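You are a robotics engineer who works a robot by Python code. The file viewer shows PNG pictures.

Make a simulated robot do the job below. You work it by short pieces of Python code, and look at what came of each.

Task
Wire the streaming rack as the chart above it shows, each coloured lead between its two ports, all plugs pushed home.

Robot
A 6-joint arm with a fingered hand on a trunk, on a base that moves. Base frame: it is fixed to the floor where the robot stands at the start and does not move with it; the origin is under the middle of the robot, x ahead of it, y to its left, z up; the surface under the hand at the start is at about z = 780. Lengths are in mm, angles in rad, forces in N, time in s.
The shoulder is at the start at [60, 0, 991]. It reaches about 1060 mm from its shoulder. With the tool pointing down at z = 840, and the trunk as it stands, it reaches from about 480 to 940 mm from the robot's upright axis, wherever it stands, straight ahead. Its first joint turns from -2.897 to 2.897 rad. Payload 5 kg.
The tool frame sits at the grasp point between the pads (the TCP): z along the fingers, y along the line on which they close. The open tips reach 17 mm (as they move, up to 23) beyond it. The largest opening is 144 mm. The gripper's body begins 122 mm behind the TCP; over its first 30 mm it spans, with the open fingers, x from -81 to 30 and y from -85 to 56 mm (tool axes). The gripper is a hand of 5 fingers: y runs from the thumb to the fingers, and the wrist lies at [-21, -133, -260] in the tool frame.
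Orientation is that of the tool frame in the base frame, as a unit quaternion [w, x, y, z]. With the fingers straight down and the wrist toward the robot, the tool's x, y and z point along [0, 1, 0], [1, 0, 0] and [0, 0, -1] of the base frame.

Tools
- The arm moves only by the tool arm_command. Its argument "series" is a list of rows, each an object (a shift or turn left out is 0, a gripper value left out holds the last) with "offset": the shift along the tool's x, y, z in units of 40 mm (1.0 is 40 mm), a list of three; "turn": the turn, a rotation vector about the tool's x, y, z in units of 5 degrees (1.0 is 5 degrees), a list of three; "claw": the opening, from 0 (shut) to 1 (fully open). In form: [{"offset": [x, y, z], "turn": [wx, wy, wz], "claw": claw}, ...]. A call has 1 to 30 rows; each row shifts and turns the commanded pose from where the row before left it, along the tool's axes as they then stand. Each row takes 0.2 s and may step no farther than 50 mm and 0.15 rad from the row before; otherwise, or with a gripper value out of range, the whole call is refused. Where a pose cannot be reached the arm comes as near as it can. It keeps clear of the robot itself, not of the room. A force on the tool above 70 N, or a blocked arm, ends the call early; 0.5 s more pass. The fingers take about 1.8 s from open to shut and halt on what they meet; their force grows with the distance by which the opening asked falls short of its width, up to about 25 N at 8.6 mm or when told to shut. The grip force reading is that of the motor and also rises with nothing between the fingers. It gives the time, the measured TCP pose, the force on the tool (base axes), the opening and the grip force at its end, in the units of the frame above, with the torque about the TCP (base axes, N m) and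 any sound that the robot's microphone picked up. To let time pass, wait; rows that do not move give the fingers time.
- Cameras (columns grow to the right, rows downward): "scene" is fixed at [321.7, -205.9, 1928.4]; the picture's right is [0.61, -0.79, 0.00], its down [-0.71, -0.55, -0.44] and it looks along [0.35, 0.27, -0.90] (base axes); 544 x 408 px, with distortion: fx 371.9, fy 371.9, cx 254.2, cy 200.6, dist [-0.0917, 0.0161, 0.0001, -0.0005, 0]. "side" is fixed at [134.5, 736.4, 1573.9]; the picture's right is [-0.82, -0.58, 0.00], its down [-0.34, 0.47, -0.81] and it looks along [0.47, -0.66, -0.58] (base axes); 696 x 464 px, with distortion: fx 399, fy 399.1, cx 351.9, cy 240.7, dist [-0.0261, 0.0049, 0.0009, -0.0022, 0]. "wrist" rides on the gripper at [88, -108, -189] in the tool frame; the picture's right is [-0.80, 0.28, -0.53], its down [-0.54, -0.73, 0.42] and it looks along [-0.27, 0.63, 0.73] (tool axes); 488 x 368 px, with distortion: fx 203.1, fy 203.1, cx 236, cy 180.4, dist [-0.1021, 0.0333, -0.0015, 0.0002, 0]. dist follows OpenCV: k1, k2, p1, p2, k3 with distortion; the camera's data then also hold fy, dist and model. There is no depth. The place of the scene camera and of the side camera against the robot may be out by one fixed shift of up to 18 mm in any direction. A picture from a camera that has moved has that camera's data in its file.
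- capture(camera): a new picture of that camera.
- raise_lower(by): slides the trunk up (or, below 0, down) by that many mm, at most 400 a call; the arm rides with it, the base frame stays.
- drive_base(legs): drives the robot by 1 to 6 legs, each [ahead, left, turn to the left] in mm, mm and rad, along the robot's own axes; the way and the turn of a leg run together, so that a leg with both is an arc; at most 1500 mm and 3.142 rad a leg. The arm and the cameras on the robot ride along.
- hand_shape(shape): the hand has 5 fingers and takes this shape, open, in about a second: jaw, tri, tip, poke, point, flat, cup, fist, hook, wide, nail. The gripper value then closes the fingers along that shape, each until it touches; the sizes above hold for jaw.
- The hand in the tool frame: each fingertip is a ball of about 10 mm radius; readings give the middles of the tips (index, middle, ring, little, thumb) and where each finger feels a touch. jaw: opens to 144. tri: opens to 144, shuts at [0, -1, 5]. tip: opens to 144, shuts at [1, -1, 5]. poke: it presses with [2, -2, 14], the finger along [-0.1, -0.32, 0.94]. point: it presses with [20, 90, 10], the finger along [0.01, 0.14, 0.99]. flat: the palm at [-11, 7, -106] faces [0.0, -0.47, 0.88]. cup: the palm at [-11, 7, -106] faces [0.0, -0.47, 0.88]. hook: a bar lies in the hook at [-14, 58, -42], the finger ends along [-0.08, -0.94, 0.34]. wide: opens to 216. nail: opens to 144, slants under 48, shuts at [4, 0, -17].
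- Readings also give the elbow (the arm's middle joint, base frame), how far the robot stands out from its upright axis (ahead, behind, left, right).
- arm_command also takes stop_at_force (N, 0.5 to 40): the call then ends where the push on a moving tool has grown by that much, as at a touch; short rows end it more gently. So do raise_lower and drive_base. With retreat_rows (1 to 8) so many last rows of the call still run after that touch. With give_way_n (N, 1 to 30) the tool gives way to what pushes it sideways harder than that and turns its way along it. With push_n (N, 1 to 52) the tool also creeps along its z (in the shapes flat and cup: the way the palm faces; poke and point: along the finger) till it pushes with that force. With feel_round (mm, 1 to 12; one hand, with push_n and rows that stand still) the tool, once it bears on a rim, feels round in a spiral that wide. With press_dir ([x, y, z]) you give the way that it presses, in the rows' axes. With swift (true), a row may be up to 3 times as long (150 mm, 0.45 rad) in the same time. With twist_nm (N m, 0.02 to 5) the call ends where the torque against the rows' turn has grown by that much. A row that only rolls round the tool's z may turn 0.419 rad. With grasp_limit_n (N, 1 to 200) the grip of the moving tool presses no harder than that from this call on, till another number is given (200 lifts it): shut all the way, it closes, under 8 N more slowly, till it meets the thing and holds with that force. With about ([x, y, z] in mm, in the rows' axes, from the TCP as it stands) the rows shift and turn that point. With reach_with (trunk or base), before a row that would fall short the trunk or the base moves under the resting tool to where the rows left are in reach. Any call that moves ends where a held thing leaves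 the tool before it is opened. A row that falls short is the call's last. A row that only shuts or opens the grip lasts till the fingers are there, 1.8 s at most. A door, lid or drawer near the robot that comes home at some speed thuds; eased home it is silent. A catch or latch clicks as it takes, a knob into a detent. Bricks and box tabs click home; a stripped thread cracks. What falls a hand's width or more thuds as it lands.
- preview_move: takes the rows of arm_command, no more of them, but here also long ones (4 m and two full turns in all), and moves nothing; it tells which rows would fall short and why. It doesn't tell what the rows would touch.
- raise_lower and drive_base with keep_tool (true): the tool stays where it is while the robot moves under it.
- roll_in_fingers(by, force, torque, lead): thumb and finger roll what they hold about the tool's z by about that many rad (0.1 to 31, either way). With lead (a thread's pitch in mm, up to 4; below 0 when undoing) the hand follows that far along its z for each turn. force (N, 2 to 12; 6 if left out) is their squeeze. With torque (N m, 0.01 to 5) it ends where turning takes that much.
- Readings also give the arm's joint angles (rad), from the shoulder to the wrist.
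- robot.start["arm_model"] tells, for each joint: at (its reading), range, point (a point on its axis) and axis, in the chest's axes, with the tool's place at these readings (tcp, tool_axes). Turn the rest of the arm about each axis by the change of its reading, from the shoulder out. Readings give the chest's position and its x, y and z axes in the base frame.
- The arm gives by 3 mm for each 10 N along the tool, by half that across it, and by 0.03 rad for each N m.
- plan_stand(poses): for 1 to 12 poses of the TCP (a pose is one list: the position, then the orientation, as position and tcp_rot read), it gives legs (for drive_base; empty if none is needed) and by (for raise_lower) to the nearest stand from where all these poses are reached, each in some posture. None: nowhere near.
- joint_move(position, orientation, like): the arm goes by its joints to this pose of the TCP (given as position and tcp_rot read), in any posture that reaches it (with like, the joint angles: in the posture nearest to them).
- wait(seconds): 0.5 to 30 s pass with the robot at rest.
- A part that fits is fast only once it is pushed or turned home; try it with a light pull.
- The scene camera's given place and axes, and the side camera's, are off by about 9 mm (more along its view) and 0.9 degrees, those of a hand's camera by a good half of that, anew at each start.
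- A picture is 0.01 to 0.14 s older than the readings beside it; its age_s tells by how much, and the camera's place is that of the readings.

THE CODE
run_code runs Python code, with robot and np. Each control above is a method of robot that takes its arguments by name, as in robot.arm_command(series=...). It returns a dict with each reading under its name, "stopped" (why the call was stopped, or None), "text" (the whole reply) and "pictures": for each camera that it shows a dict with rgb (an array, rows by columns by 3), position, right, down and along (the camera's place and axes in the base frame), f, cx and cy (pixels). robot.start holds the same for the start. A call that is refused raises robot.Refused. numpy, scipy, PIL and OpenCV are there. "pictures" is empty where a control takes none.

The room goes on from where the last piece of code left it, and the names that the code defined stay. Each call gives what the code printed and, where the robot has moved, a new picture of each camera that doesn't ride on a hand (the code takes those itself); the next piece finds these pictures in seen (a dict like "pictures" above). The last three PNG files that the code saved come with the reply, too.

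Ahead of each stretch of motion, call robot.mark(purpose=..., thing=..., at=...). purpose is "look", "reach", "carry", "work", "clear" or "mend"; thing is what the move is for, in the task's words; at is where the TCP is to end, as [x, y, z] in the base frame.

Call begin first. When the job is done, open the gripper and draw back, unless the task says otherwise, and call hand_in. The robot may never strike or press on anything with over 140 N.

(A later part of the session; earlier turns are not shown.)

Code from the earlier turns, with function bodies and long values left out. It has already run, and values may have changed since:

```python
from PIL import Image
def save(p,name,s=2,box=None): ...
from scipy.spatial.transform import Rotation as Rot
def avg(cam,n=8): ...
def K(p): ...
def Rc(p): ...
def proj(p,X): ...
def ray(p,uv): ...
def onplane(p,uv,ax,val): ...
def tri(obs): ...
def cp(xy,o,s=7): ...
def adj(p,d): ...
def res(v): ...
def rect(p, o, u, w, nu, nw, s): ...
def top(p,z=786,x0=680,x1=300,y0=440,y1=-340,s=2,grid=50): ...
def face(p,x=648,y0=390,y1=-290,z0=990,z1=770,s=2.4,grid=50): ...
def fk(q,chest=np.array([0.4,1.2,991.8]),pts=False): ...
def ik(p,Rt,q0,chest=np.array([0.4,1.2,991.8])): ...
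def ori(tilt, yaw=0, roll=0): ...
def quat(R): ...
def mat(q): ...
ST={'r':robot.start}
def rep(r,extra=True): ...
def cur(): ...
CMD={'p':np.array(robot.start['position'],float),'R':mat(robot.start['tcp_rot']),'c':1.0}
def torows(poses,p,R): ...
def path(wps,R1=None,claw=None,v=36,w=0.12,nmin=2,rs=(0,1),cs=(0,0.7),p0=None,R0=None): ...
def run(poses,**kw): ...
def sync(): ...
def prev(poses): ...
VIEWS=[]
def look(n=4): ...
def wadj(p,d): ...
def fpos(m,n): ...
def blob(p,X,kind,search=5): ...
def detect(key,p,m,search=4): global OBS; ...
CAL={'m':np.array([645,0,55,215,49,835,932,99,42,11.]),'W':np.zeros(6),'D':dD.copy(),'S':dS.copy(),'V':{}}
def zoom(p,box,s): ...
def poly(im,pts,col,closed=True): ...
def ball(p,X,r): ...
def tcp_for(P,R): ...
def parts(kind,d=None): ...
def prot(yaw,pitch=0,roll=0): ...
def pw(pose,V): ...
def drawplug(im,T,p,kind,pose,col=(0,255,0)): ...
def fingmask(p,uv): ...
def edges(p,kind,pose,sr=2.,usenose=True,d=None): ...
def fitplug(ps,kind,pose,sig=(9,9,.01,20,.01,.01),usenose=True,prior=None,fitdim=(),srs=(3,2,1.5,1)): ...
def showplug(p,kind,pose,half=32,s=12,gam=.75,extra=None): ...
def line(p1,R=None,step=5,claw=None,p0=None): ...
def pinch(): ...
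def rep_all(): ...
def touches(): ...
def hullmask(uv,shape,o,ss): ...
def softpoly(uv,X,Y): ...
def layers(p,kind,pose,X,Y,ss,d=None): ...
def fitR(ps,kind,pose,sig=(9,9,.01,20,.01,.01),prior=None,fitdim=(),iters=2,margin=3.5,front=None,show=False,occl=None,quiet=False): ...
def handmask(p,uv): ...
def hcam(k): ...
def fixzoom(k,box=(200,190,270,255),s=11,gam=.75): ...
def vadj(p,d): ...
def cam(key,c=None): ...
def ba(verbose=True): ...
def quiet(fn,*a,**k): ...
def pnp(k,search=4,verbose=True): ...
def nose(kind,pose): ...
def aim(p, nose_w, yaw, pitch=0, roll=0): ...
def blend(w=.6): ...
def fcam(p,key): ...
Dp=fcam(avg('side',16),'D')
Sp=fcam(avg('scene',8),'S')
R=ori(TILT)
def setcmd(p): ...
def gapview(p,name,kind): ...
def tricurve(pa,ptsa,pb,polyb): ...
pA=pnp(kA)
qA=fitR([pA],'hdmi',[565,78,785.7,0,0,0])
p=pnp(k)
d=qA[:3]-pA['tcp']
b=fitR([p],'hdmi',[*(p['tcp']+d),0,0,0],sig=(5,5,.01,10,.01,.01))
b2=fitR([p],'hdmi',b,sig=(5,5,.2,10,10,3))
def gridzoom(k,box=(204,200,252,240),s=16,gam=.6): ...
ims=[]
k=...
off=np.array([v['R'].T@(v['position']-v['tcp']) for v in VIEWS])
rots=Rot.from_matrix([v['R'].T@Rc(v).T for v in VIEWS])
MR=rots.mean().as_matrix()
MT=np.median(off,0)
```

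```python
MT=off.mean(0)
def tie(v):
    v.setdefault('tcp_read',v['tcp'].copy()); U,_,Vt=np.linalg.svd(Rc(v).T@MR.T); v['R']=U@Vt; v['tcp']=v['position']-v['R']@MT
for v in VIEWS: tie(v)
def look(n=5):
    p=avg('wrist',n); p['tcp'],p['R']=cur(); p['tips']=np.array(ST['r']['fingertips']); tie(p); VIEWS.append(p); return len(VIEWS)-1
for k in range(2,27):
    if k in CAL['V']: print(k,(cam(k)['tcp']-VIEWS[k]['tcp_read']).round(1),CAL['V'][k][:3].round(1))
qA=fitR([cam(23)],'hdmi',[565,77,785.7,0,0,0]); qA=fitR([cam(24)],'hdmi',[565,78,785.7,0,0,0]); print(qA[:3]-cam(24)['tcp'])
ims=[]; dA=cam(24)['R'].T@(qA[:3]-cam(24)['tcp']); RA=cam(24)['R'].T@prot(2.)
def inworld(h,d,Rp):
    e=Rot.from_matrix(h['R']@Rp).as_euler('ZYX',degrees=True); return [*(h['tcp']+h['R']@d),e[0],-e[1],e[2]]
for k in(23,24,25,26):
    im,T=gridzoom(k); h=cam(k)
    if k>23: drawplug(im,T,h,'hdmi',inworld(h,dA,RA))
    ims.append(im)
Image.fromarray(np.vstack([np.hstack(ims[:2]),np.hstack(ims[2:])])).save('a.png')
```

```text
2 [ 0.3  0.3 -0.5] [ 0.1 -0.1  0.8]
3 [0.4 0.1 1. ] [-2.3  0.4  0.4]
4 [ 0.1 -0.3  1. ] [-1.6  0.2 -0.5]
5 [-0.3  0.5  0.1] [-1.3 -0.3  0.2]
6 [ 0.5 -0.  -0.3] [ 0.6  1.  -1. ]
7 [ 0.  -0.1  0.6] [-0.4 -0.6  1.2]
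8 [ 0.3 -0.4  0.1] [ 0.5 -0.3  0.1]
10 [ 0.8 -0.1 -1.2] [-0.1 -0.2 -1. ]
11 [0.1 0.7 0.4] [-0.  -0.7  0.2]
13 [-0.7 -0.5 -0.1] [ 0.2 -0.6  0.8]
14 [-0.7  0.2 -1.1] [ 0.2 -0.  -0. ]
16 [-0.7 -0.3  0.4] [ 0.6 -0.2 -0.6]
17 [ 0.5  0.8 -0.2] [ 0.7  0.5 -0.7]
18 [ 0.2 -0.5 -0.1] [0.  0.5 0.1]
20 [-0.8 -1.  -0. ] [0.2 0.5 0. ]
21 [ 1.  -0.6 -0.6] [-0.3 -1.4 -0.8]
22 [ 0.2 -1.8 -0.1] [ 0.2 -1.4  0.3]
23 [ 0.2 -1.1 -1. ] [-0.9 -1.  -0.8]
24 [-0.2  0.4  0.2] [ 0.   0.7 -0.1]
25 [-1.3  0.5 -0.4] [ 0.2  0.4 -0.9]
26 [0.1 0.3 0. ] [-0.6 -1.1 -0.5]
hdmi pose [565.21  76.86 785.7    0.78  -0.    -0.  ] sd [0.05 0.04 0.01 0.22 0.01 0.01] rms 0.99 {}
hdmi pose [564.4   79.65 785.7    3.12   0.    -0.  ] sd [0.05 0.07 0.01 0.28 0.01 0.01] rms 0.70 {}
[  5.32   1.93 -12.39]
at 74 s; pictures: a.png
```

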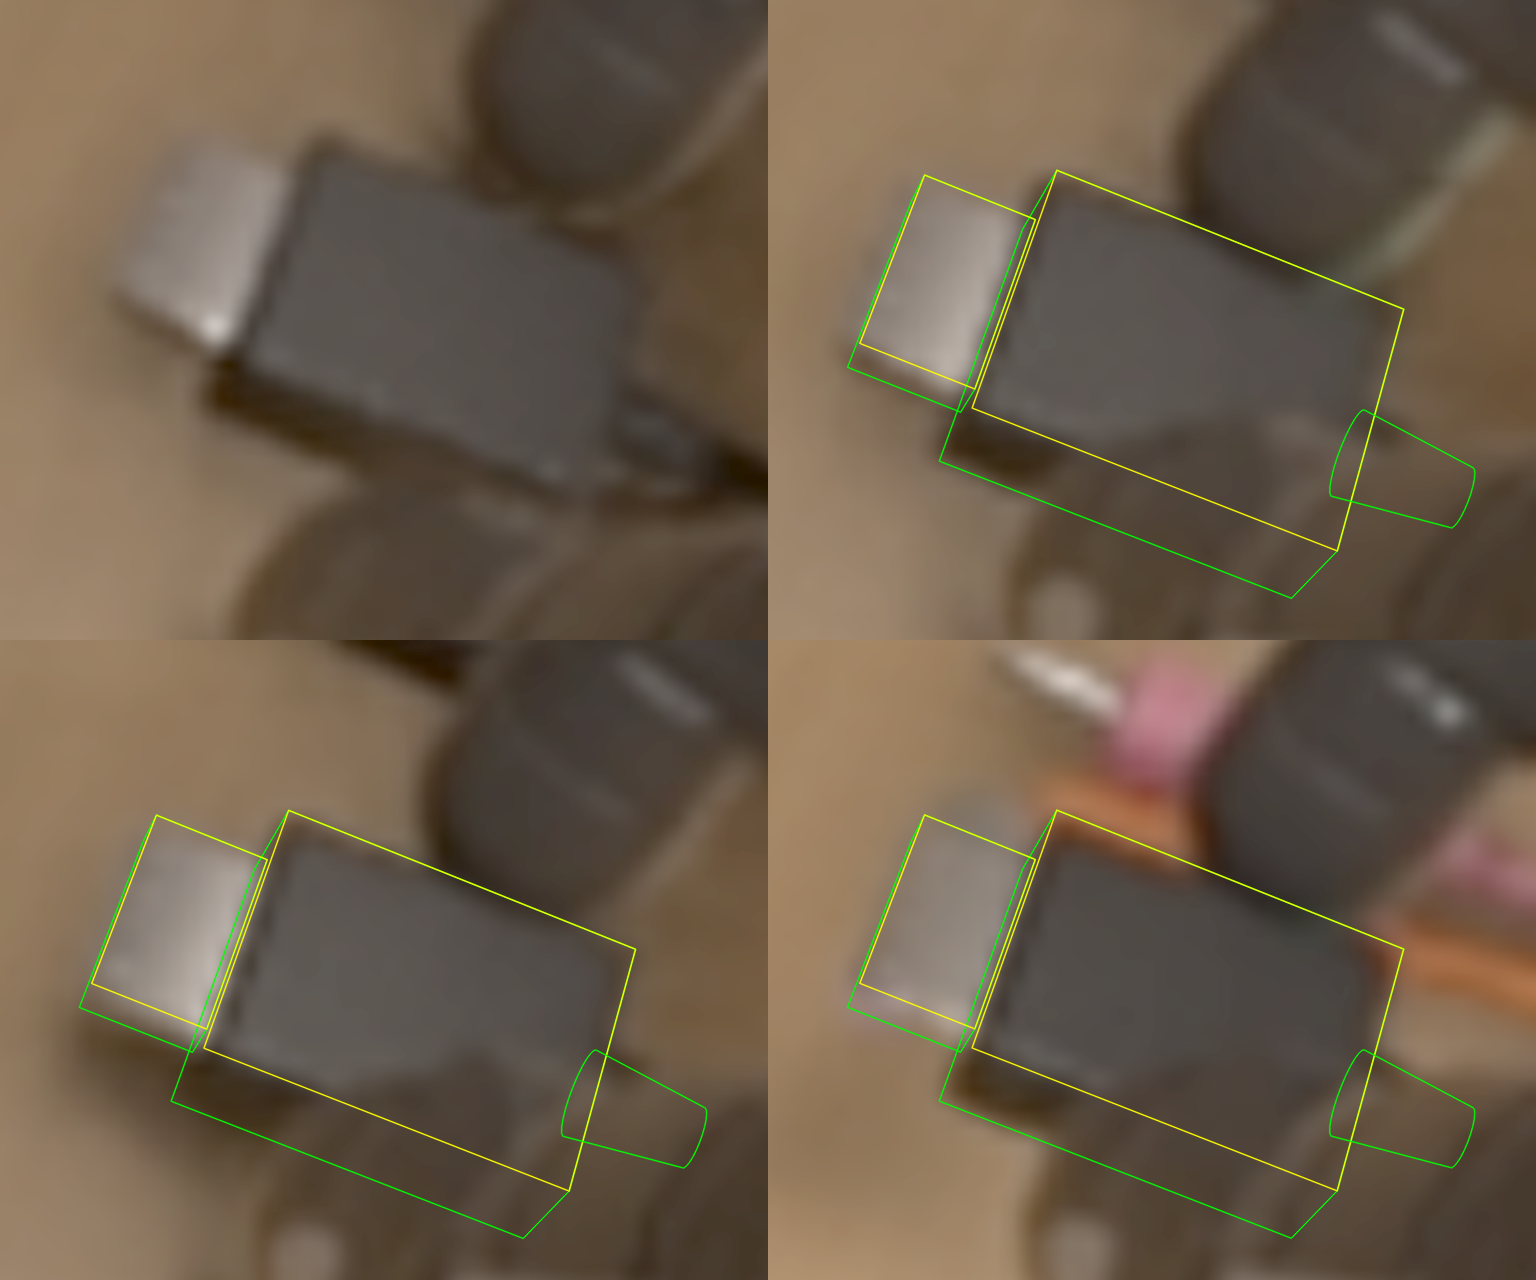

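```python
PL={}
def approach(p,name,nose_rel,yaw,pitch=0,roll=0,thing='',back=6,via=(),v=25):
    setcmd(p); nt,Rw=aim(p,p['tcp']+np.array(nose_rel),yaw,pitch,roll); port=fpos(CAL['m'],name); T0=port-Rw@nt
    PL.update(T0=T0,Rw=Rw,name=name,nt=nt,thing=thing)
    robot.mark(purpose='carry',thing=thing,at=[float(x) for x in T0])
    run(path(list(via)+[T0-[back,0,0]],Rw,v=v)); print('off',cur()[0]-T0)
def feed(depth=7,stop=7,**kw):
    T0,Rw=PL['T0'],PL['Rw']; robot.mark(purpose='work',thing=PL['thing'],at=[float(x) for x in T0+[depth,0,0]])
    blend(.7)
    r=run([(T0-[3,0,0],Rw,None)]+[(T0+[d,0,0],Rw,None) for d in np.arange(-1,depth+.1,2)],stop_at_force=stop,**kw); touches(); print('depth',cur()[0]-T0); return r
def press(n,rows=7,claw=None,**kw):
    sync(); fwd=list(CMD['R'].T@np.array([1.,0,0]))
    r=run([(CMD['p'],CMD['R'],claw)]*rows,push_n=n,press_dir=fwd,**kw); touches(); print('depth',cur()[0]-PL['T0']); return r
approach(cam(26),'mVID',[27.4,2.2,-13.2],2.,thing='black lead, first plug to MINI PC VIDEO')
r=feed(7,6)
```

```text
t 74.8 p [601.5, -16.0, 848.7] F [-0.7, 1.4, -1.1] T [-0.03, 0.03, 0.02] open 8.2 grip 5.3 stop None
  > touch: [[0.2, 9.1, 8.7], -, -, -, [-1.1, -10.0, 8.1]]
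  > joints allow a turn about the tool's z of: [2.094, -1.222]
   meas-cmd [0.48 0.26 0.42] deg [ 0.23 -0.07  0.18] tips [0.6, 15.9, 7.0] [0.4, -19.3, 5.4]
off [-5.52  0.26  0.42]
t 76.7 p [610.7, -16.3, 848.1] F [-3.4, -0.6, 0.9] T [0.02, 0.01, 0.01] open 9.2 grip 11.2 stop stopped in row 6: the force on the tool changed by as much as was asked; the commanded pose now lies on the row's line, as far along as the tool got
  > touch: [[0.4, 9.4, 7.8], -, -, -, [-0.1, -10.9, 8.2]]
  > joints allow a turn about the tool's z of: [2.094, -1.222]
  > stopped in row 6: the force on the tool changed by as much as was asked; the commanded pose now lies on the row's line, as far along as the tool got
   meas-cmd [-3.32 -0.04 -0.18] deg [-0.16  0.29 -0.33] tips [1.7, 16.5, 5.7] [-0.9, -19.4, 4.9]
touch world [[612.6, -25.8, 840.7], None, None, None, [613.2, -5.5, 840.1]]
depth [ 3.68 -0.04 -0.18]
at 77 s; pictures: scene, side
```

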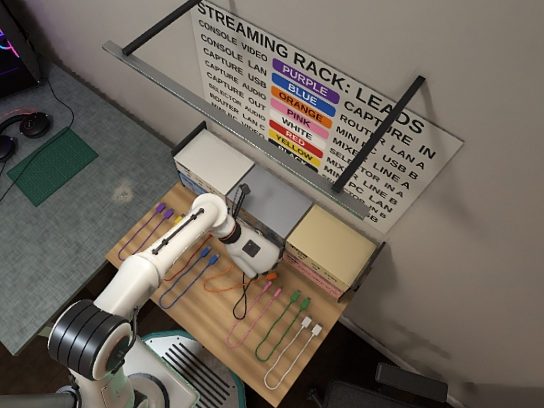

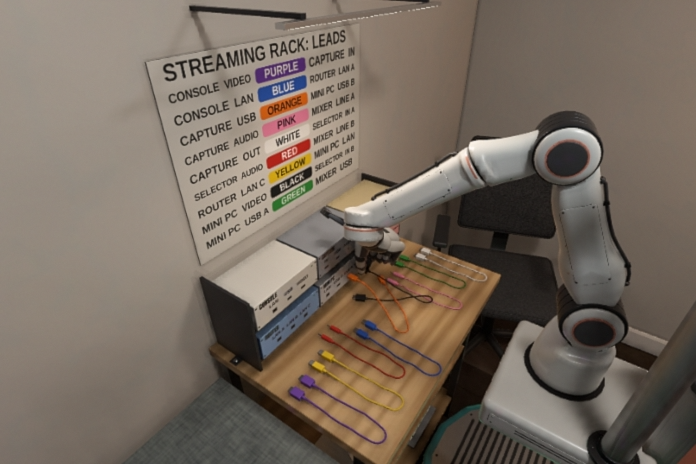

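```python
r=press(13,6,claw=0.,grasp_limit_n=25)
```

```text
t 78.4 p [613.0, -17.9, 848.3] F [-10.9, -0.5, 3.3] T [-0.02, 0.1, 0.01] open 7.2 grip 25.1 stop None
  > mean force: [-8.5, -1.01, 2.13]
  > touch: [[-0.6, 8.9, 7.8], -, -, -, [-1.8, -11.3, 7.9]]
  > joints allow a turn about the tool's z of: [2.094, -1.222]
   meas-cmd [ 2.3 -1.6  0.2] deg [ 0.03  0.23 -0.23] tips [1.5, 15.1, 6.3] [-2.3, -17.5, 4.6]
touch world [[613.9, -26.9, 840.6], None, None, None, [613.8, -6.7, 840.2]]
depth [ 5.98 -1.64  0.02]
at 78 s; pictures: scene, side
```

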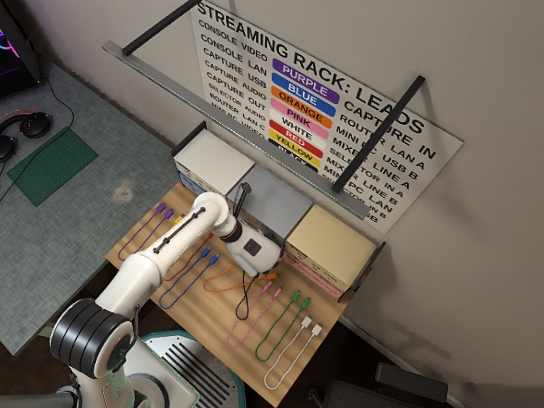

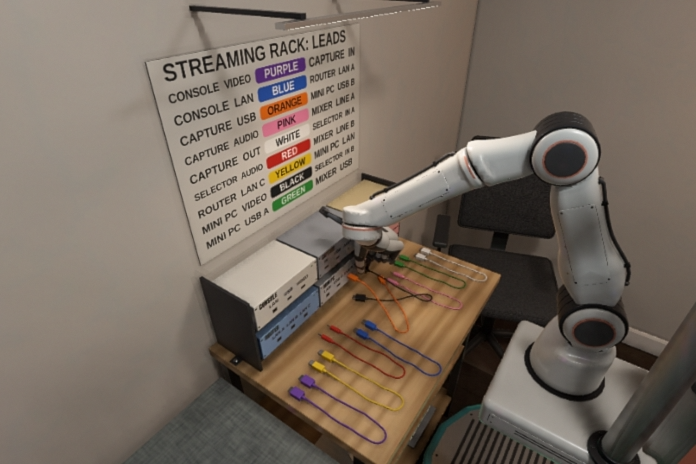

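```python
r=press(26,7,claw=0.)
```

```text
t 80.2 p [623.9, -16.5, 851.3] F [-23.4, 1.3, 10.5] T [0.02, 0.17, -0.16] open 5.0 grip 25.8 stop None
  > mean force: [-15.54, 0.57, 7.45]
  > touch: [[4.2, 6.2, 11.1], -, -, -, [-5.2, -8.2, 11.9]]
  > joints allow a turn about the tool's z of: [2.094, -1.222]
  > heard: snap
   meas-cmd [10.9  1.4  3. ] deg [ 0.01 -0.   -0.11] tips [4.6, 5.4, 3.2] [-1.2, -9.9, 2.9]
touch world [[630.4, -23.1, 841.6], None, None, None, [622.2, -8.2, 838.5]]
depth [16.88 -0.24  3.02]
at 80 s; pictures: scene, side
```

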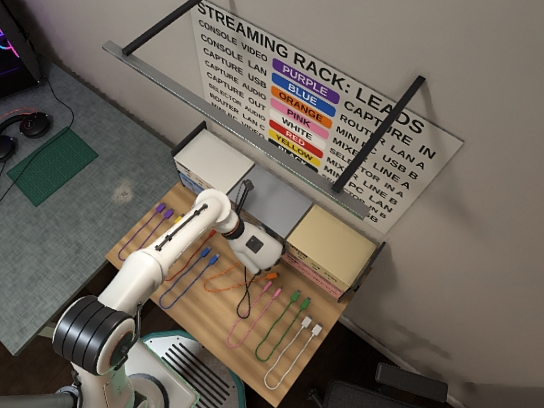

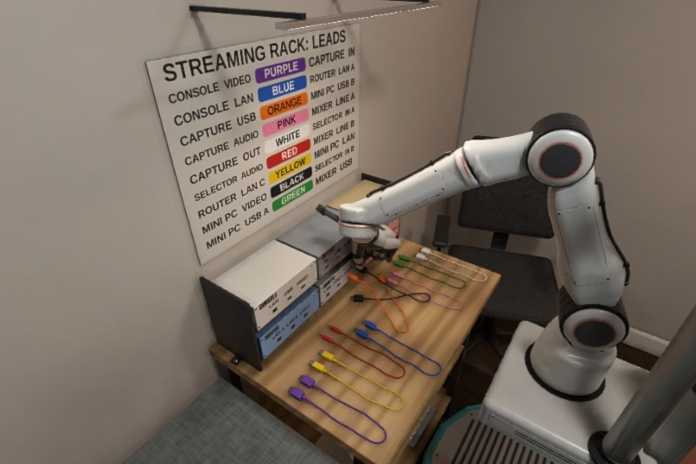

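```python
robot.mark(purpose='clear',thing='black lead, first plug',at=[555,-50,880])
sync(); p0=CMD['p'].copy(); CMD['c']=0
ps=[(p0+[-3,0,1],CMD['R'],15/140),(p0+[-6,0,3],CMD['R'],28/140)]; CMD['c']=28/140
ps+=path([p0+[-20,0,16],(555,-50,885)],R,v=25,p0=ps[-1][0])
r=run(ps,grasp_limit_n=200)
k=look(); p=pnp(k); save(p,'w.png',3)
Image.fromarray(np.hstack([gapview(p,'mUB','usb'),gapview(p,'mVID','hdmi')])).save('a.png')
def overview(name='b.png'):
    global Sp,Dp
    Sp=fcam(avg('scene',4),'S'); Dp=fcam(avg('side',4),'D')
    Image.fromarray(np.vstack([top(Sp,z=786,x0=660,x1=300),top(Dp,z=786,x0=680,x1=320)])).save(name)
overview()
```

```text
t 82.0 p [564.1, -51.1, 880.9] F [0.1, 0.2, 0.5] T [0.01, 0.02, -0.01] open 29.7 grip 0.0 stop None
  > joints allow a turn about the tool's z of: [2.269, -1.222]
   meas-cmd [ 9.1 -1.1 -4.1] deg [ 0.05 -0.63  0.47] tips [-0.5, 25.5, 5.8] [0.0, -25.8, 4.1]
pnp 27 7 d [-0.07 -0.04 -0.48] sd [0.1  0.07 0.14] rms 0.21 true tcp [562.37 -51.09 881.01] cmd [555. -50. 885.]
at 82 s; pictures: scene, side, w.png, a.png, b.png
```

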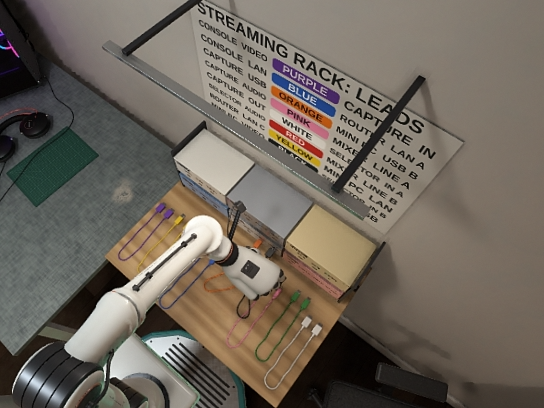

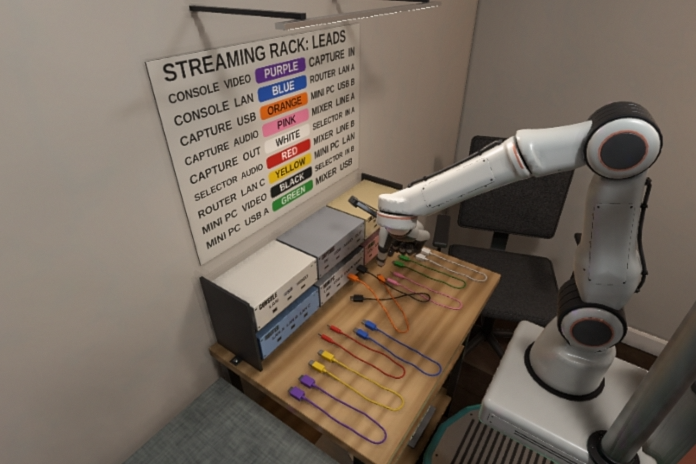

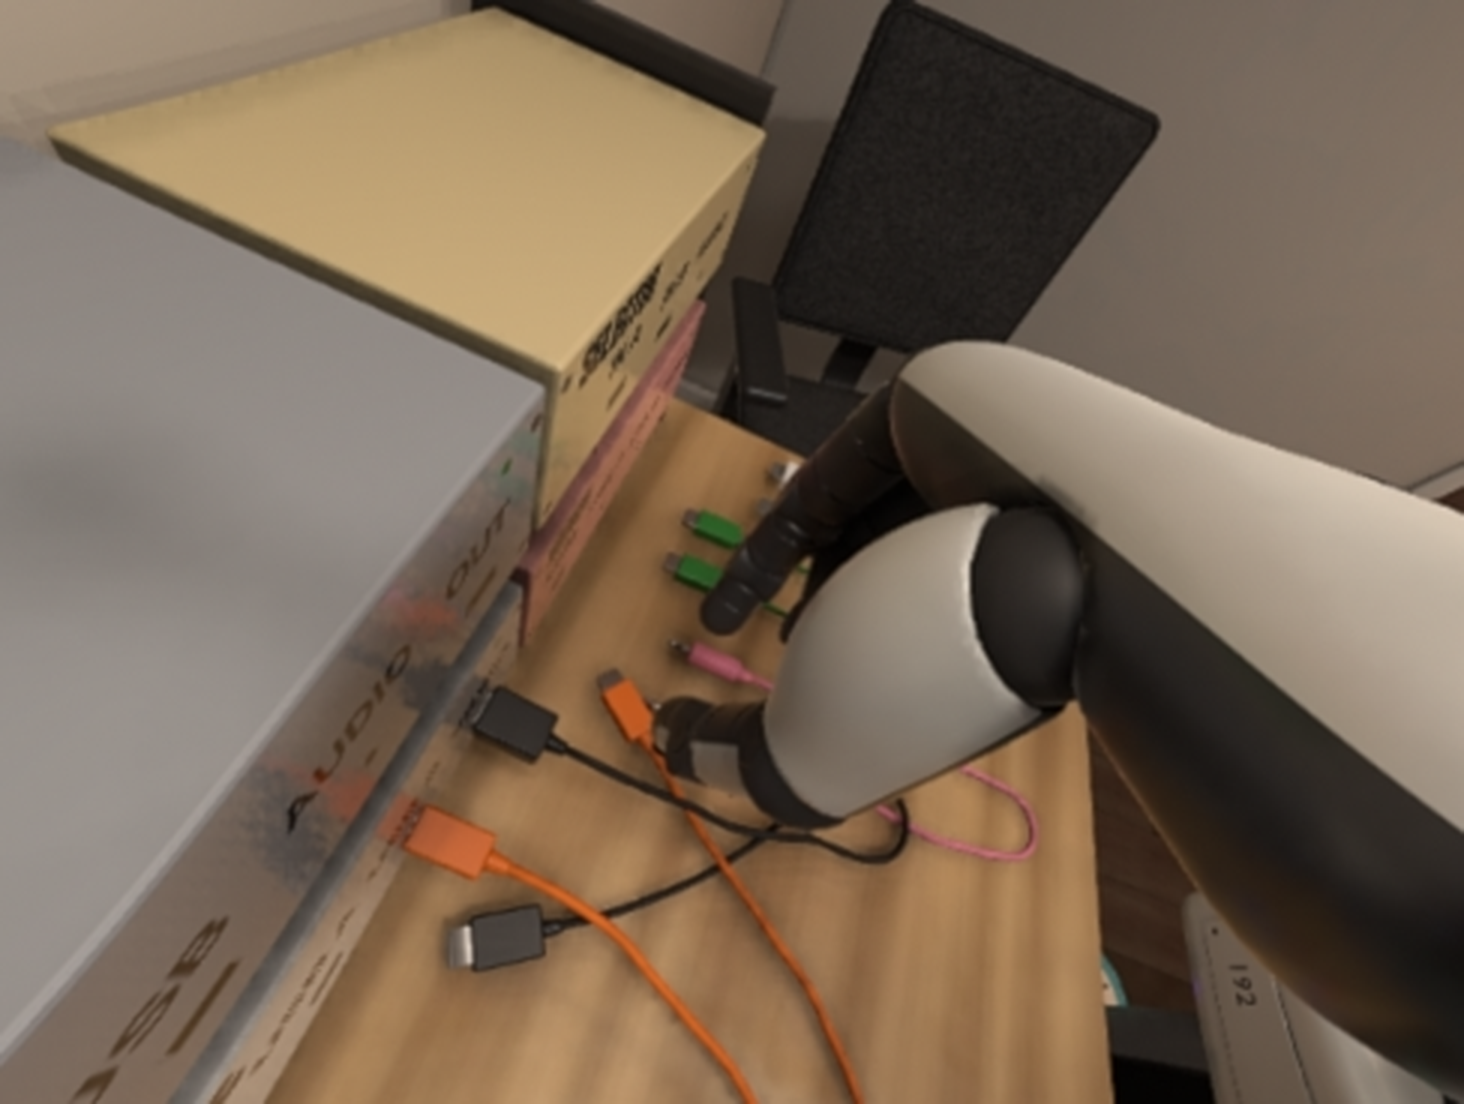

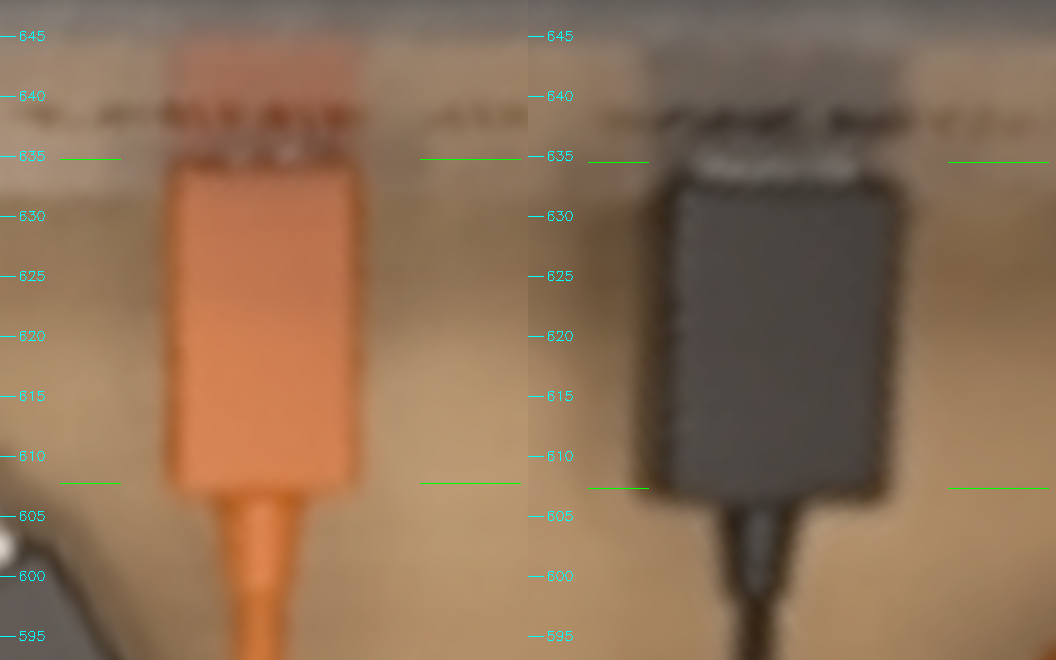

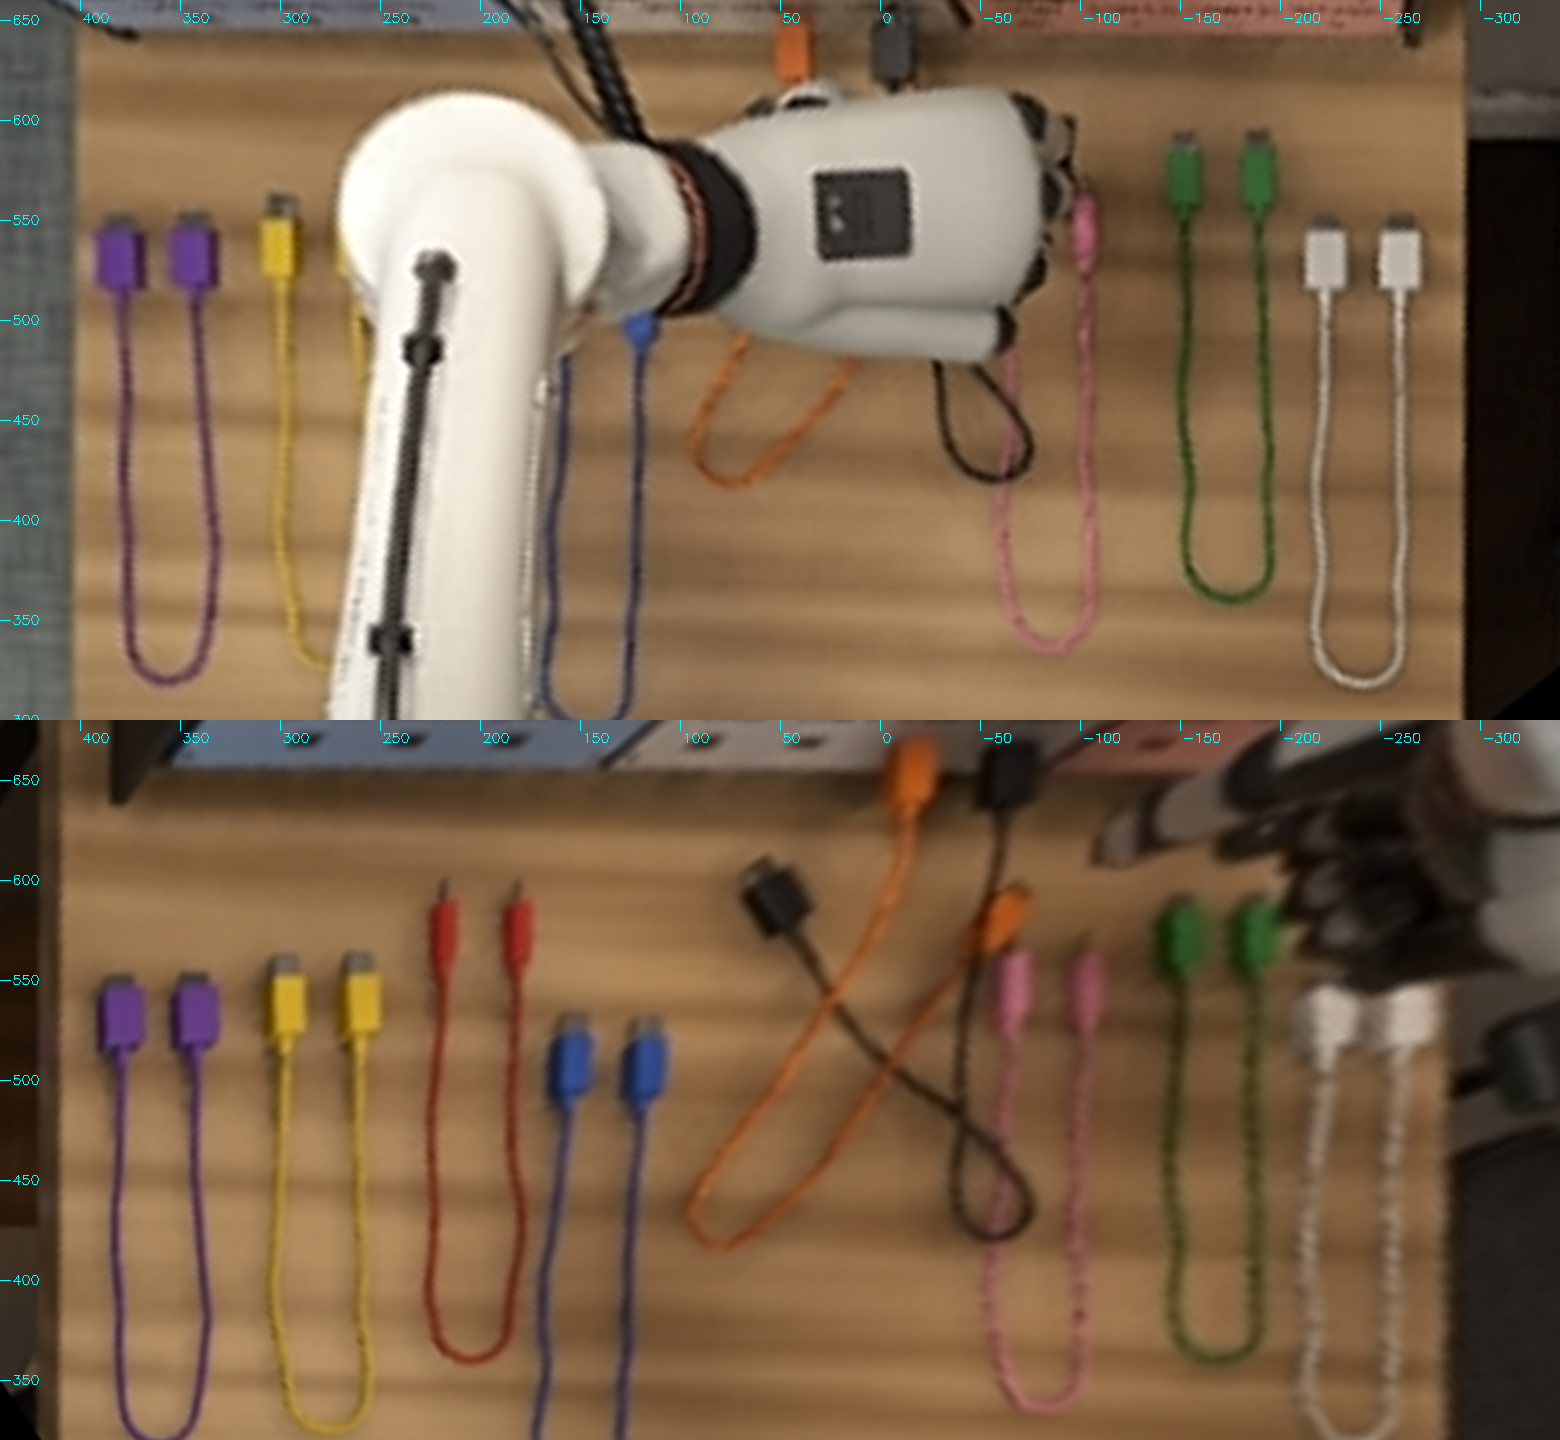

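```python
q=fitR([p],'usb',[577,-56,784.2,-33,0,0]); q2=fitR([p],'hdmi',[590,55,785.6,35,0,0]); q3=fitR([p],'aud',[547,-104,785.8,0,0,0])
im=np.vstack([top(p,z=786,x0=630,x1=500,y0=110,y1=-210,s=5,grid=10),top(Dp,z=786,x0=630,x1=500,y0=110,y1=-210,s=5,grid=10)])
Image.fromarray(im).save('a.png')
Image.fromarray(showplug(p,'usb',q,half=32,s=12)).save('b.png')
```

```text
usb pose [578.89 -58.14 784.2  -36.44   0.    -0.  ] sd [0.06 0.05 0.01 0.24 0.01 0.01] rms 0.97 {}
hdmi pose [590.99  53.02 785.6   32.41   0.    -0.  ] sd [0.03 0.04 0.01 0.13 0.01 0.01] rms 1.25 {}
aud pose [ 546.48 -102.56  785.8     0.12    0.      0.  ] sd [0.16 0.08 0.01 0.3  0.01 0.01] rms 0.90 {}
at 82 s; pictures: a.png, b.png
```

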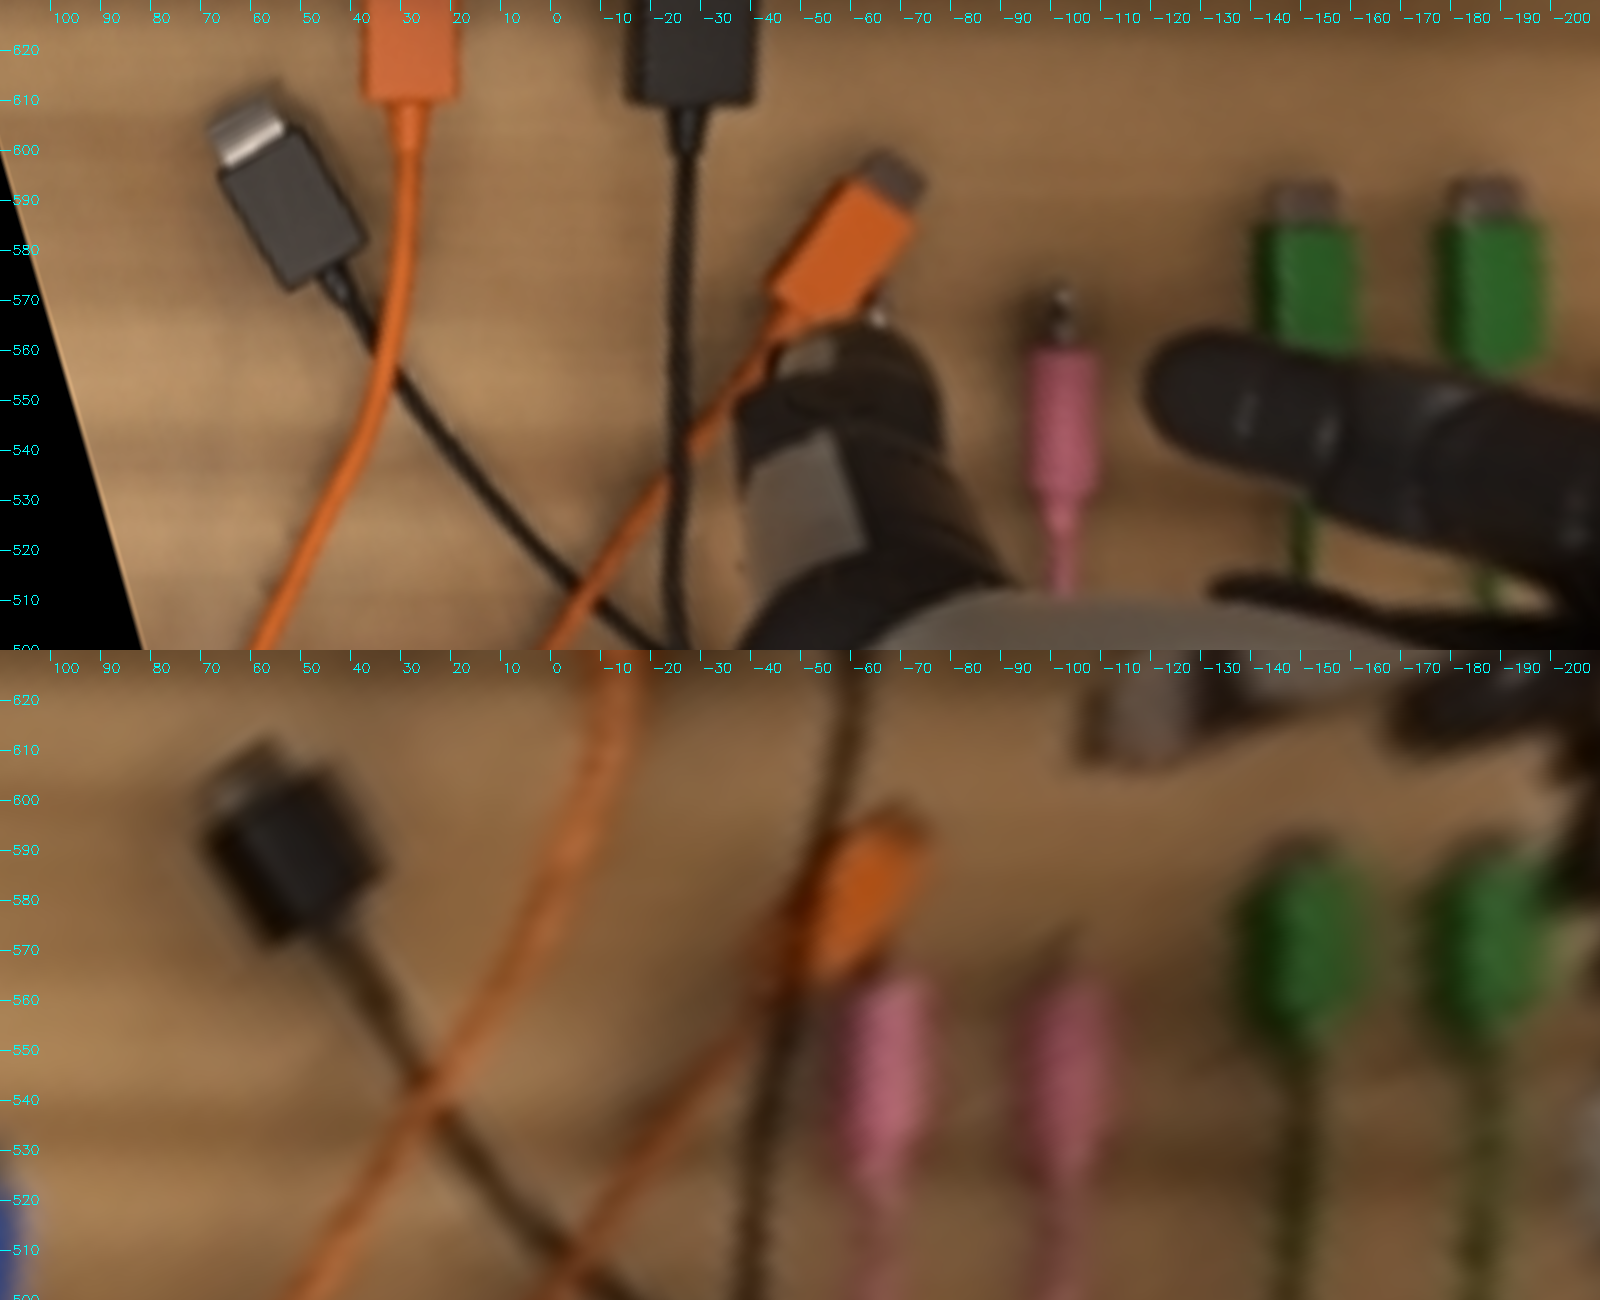

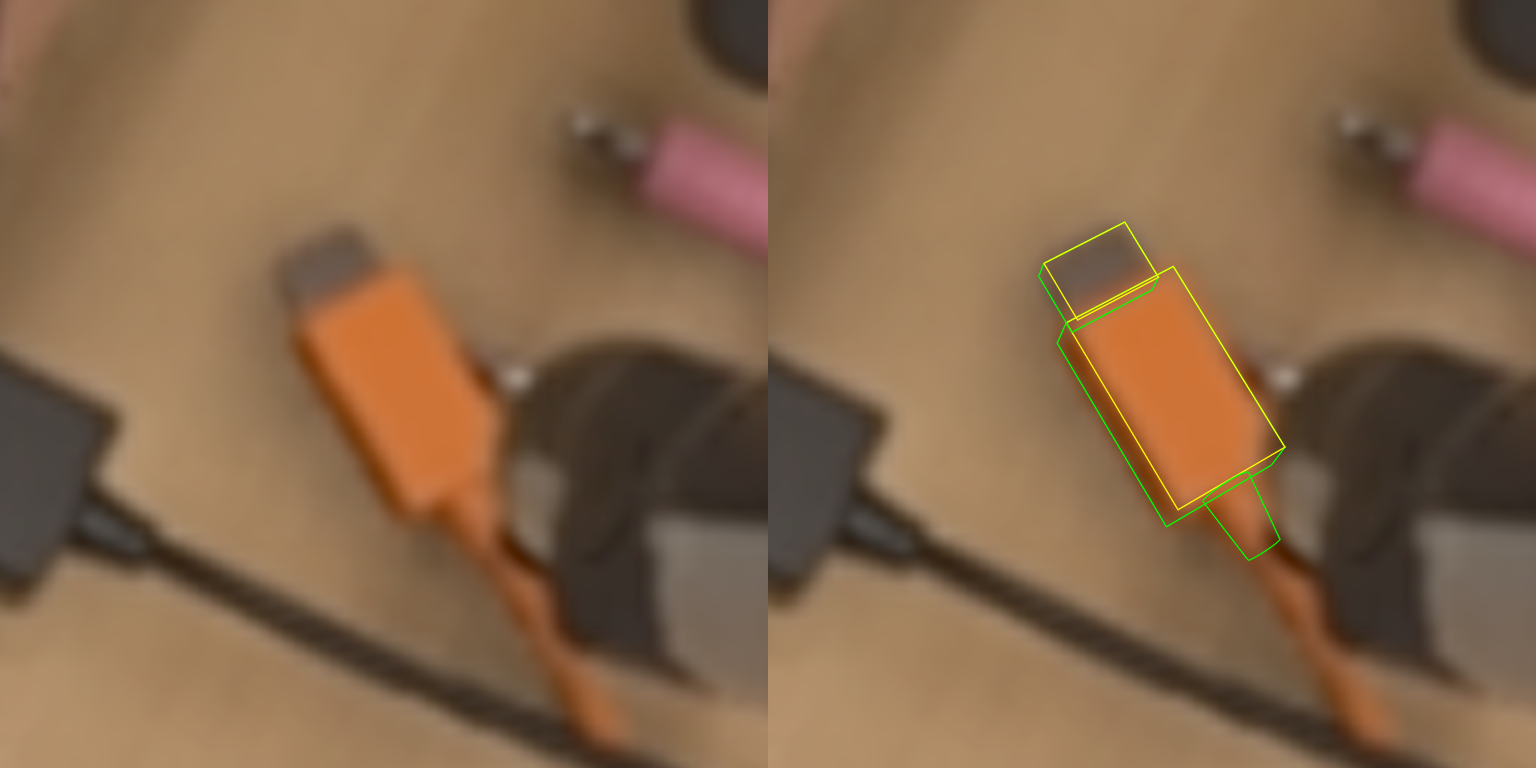

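```python
setcmd(p)
robot.mark(purpose='reach',thing='orange lead, second plug',at=[580,-65,777])
r=rep(robot.hand_shape(shape='nail')); CMD['c']=1; PIN=np.array([3.5,-0.5,-17.])
R=ori(18,3)
ps=path([(570,-80,868)],R,claw=40/140,nmin=7,cs=(0,1)); CMD['c']=40/140
ps+=path([(577,-86,825),(579,-82,795)],R,claw=27/140,v=20,p0=ps[-1][0],R0=R,cs=(0,.3))
r=run(ps); print(pinch())
k=look(); p=pnp(k); save(p,'w.png',3)
q=fitR([p],'usb',[579,-58,784.2,-36,0,0])
def tipsov(p):
    def ex(im,T):
        for i in(0,4):
            X=p['tcp']+p['R']@p['tips'][i]; poly(im,T(ball(p,X,2)),(0,255,255)); poly(im,T(proj(p,[X,[X[0],X[1],780.3]])),(0,255,255),False)
    return ex
Image.fromarray(showplug(p,'usb',q,half=50,s=8,extra=tipsov(p))).save('a.png')
```

```text
t 82.9 p [563.8, -49.8, 881.2] F [-0.2, -0.2, -0.2] T [0.01, -0.02, 0.02] open 130.3 grip 0.1 stop None
t 85.7 p [577.9, -82.2, 795.4] F [0.2, -1.1, 0.8] T [0.07, 0.02, 0.01] open 26.9 grip 0.1 stop None
  > joints allow a turn about the tool's z of: [2.443, -1.047]
   meas-cmd [-1.1 -0.2  0.4] deg [-0.16  0.5   0.11] tips [3.1, 24.2, -15.9] [2.6, -25.6, -18.4]
[575.43 -81.59 812.61]
pnp 28 9 d [-0.03 -0.62 -0.23] sd [0.15 0.1  0.07] rms 0.31 true tcp [578.45 -82.1  795.9 ] cmd [579. -82. 795.]
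usb pose [579.3  -58.51 784.2  -36.64  -0.    -0.  ] sd [0.04 0.04 0.01 0.25 0.01 0.01] rms 0.57 {}
at 86 s; pictures: scene, side, w.png, a.png
```

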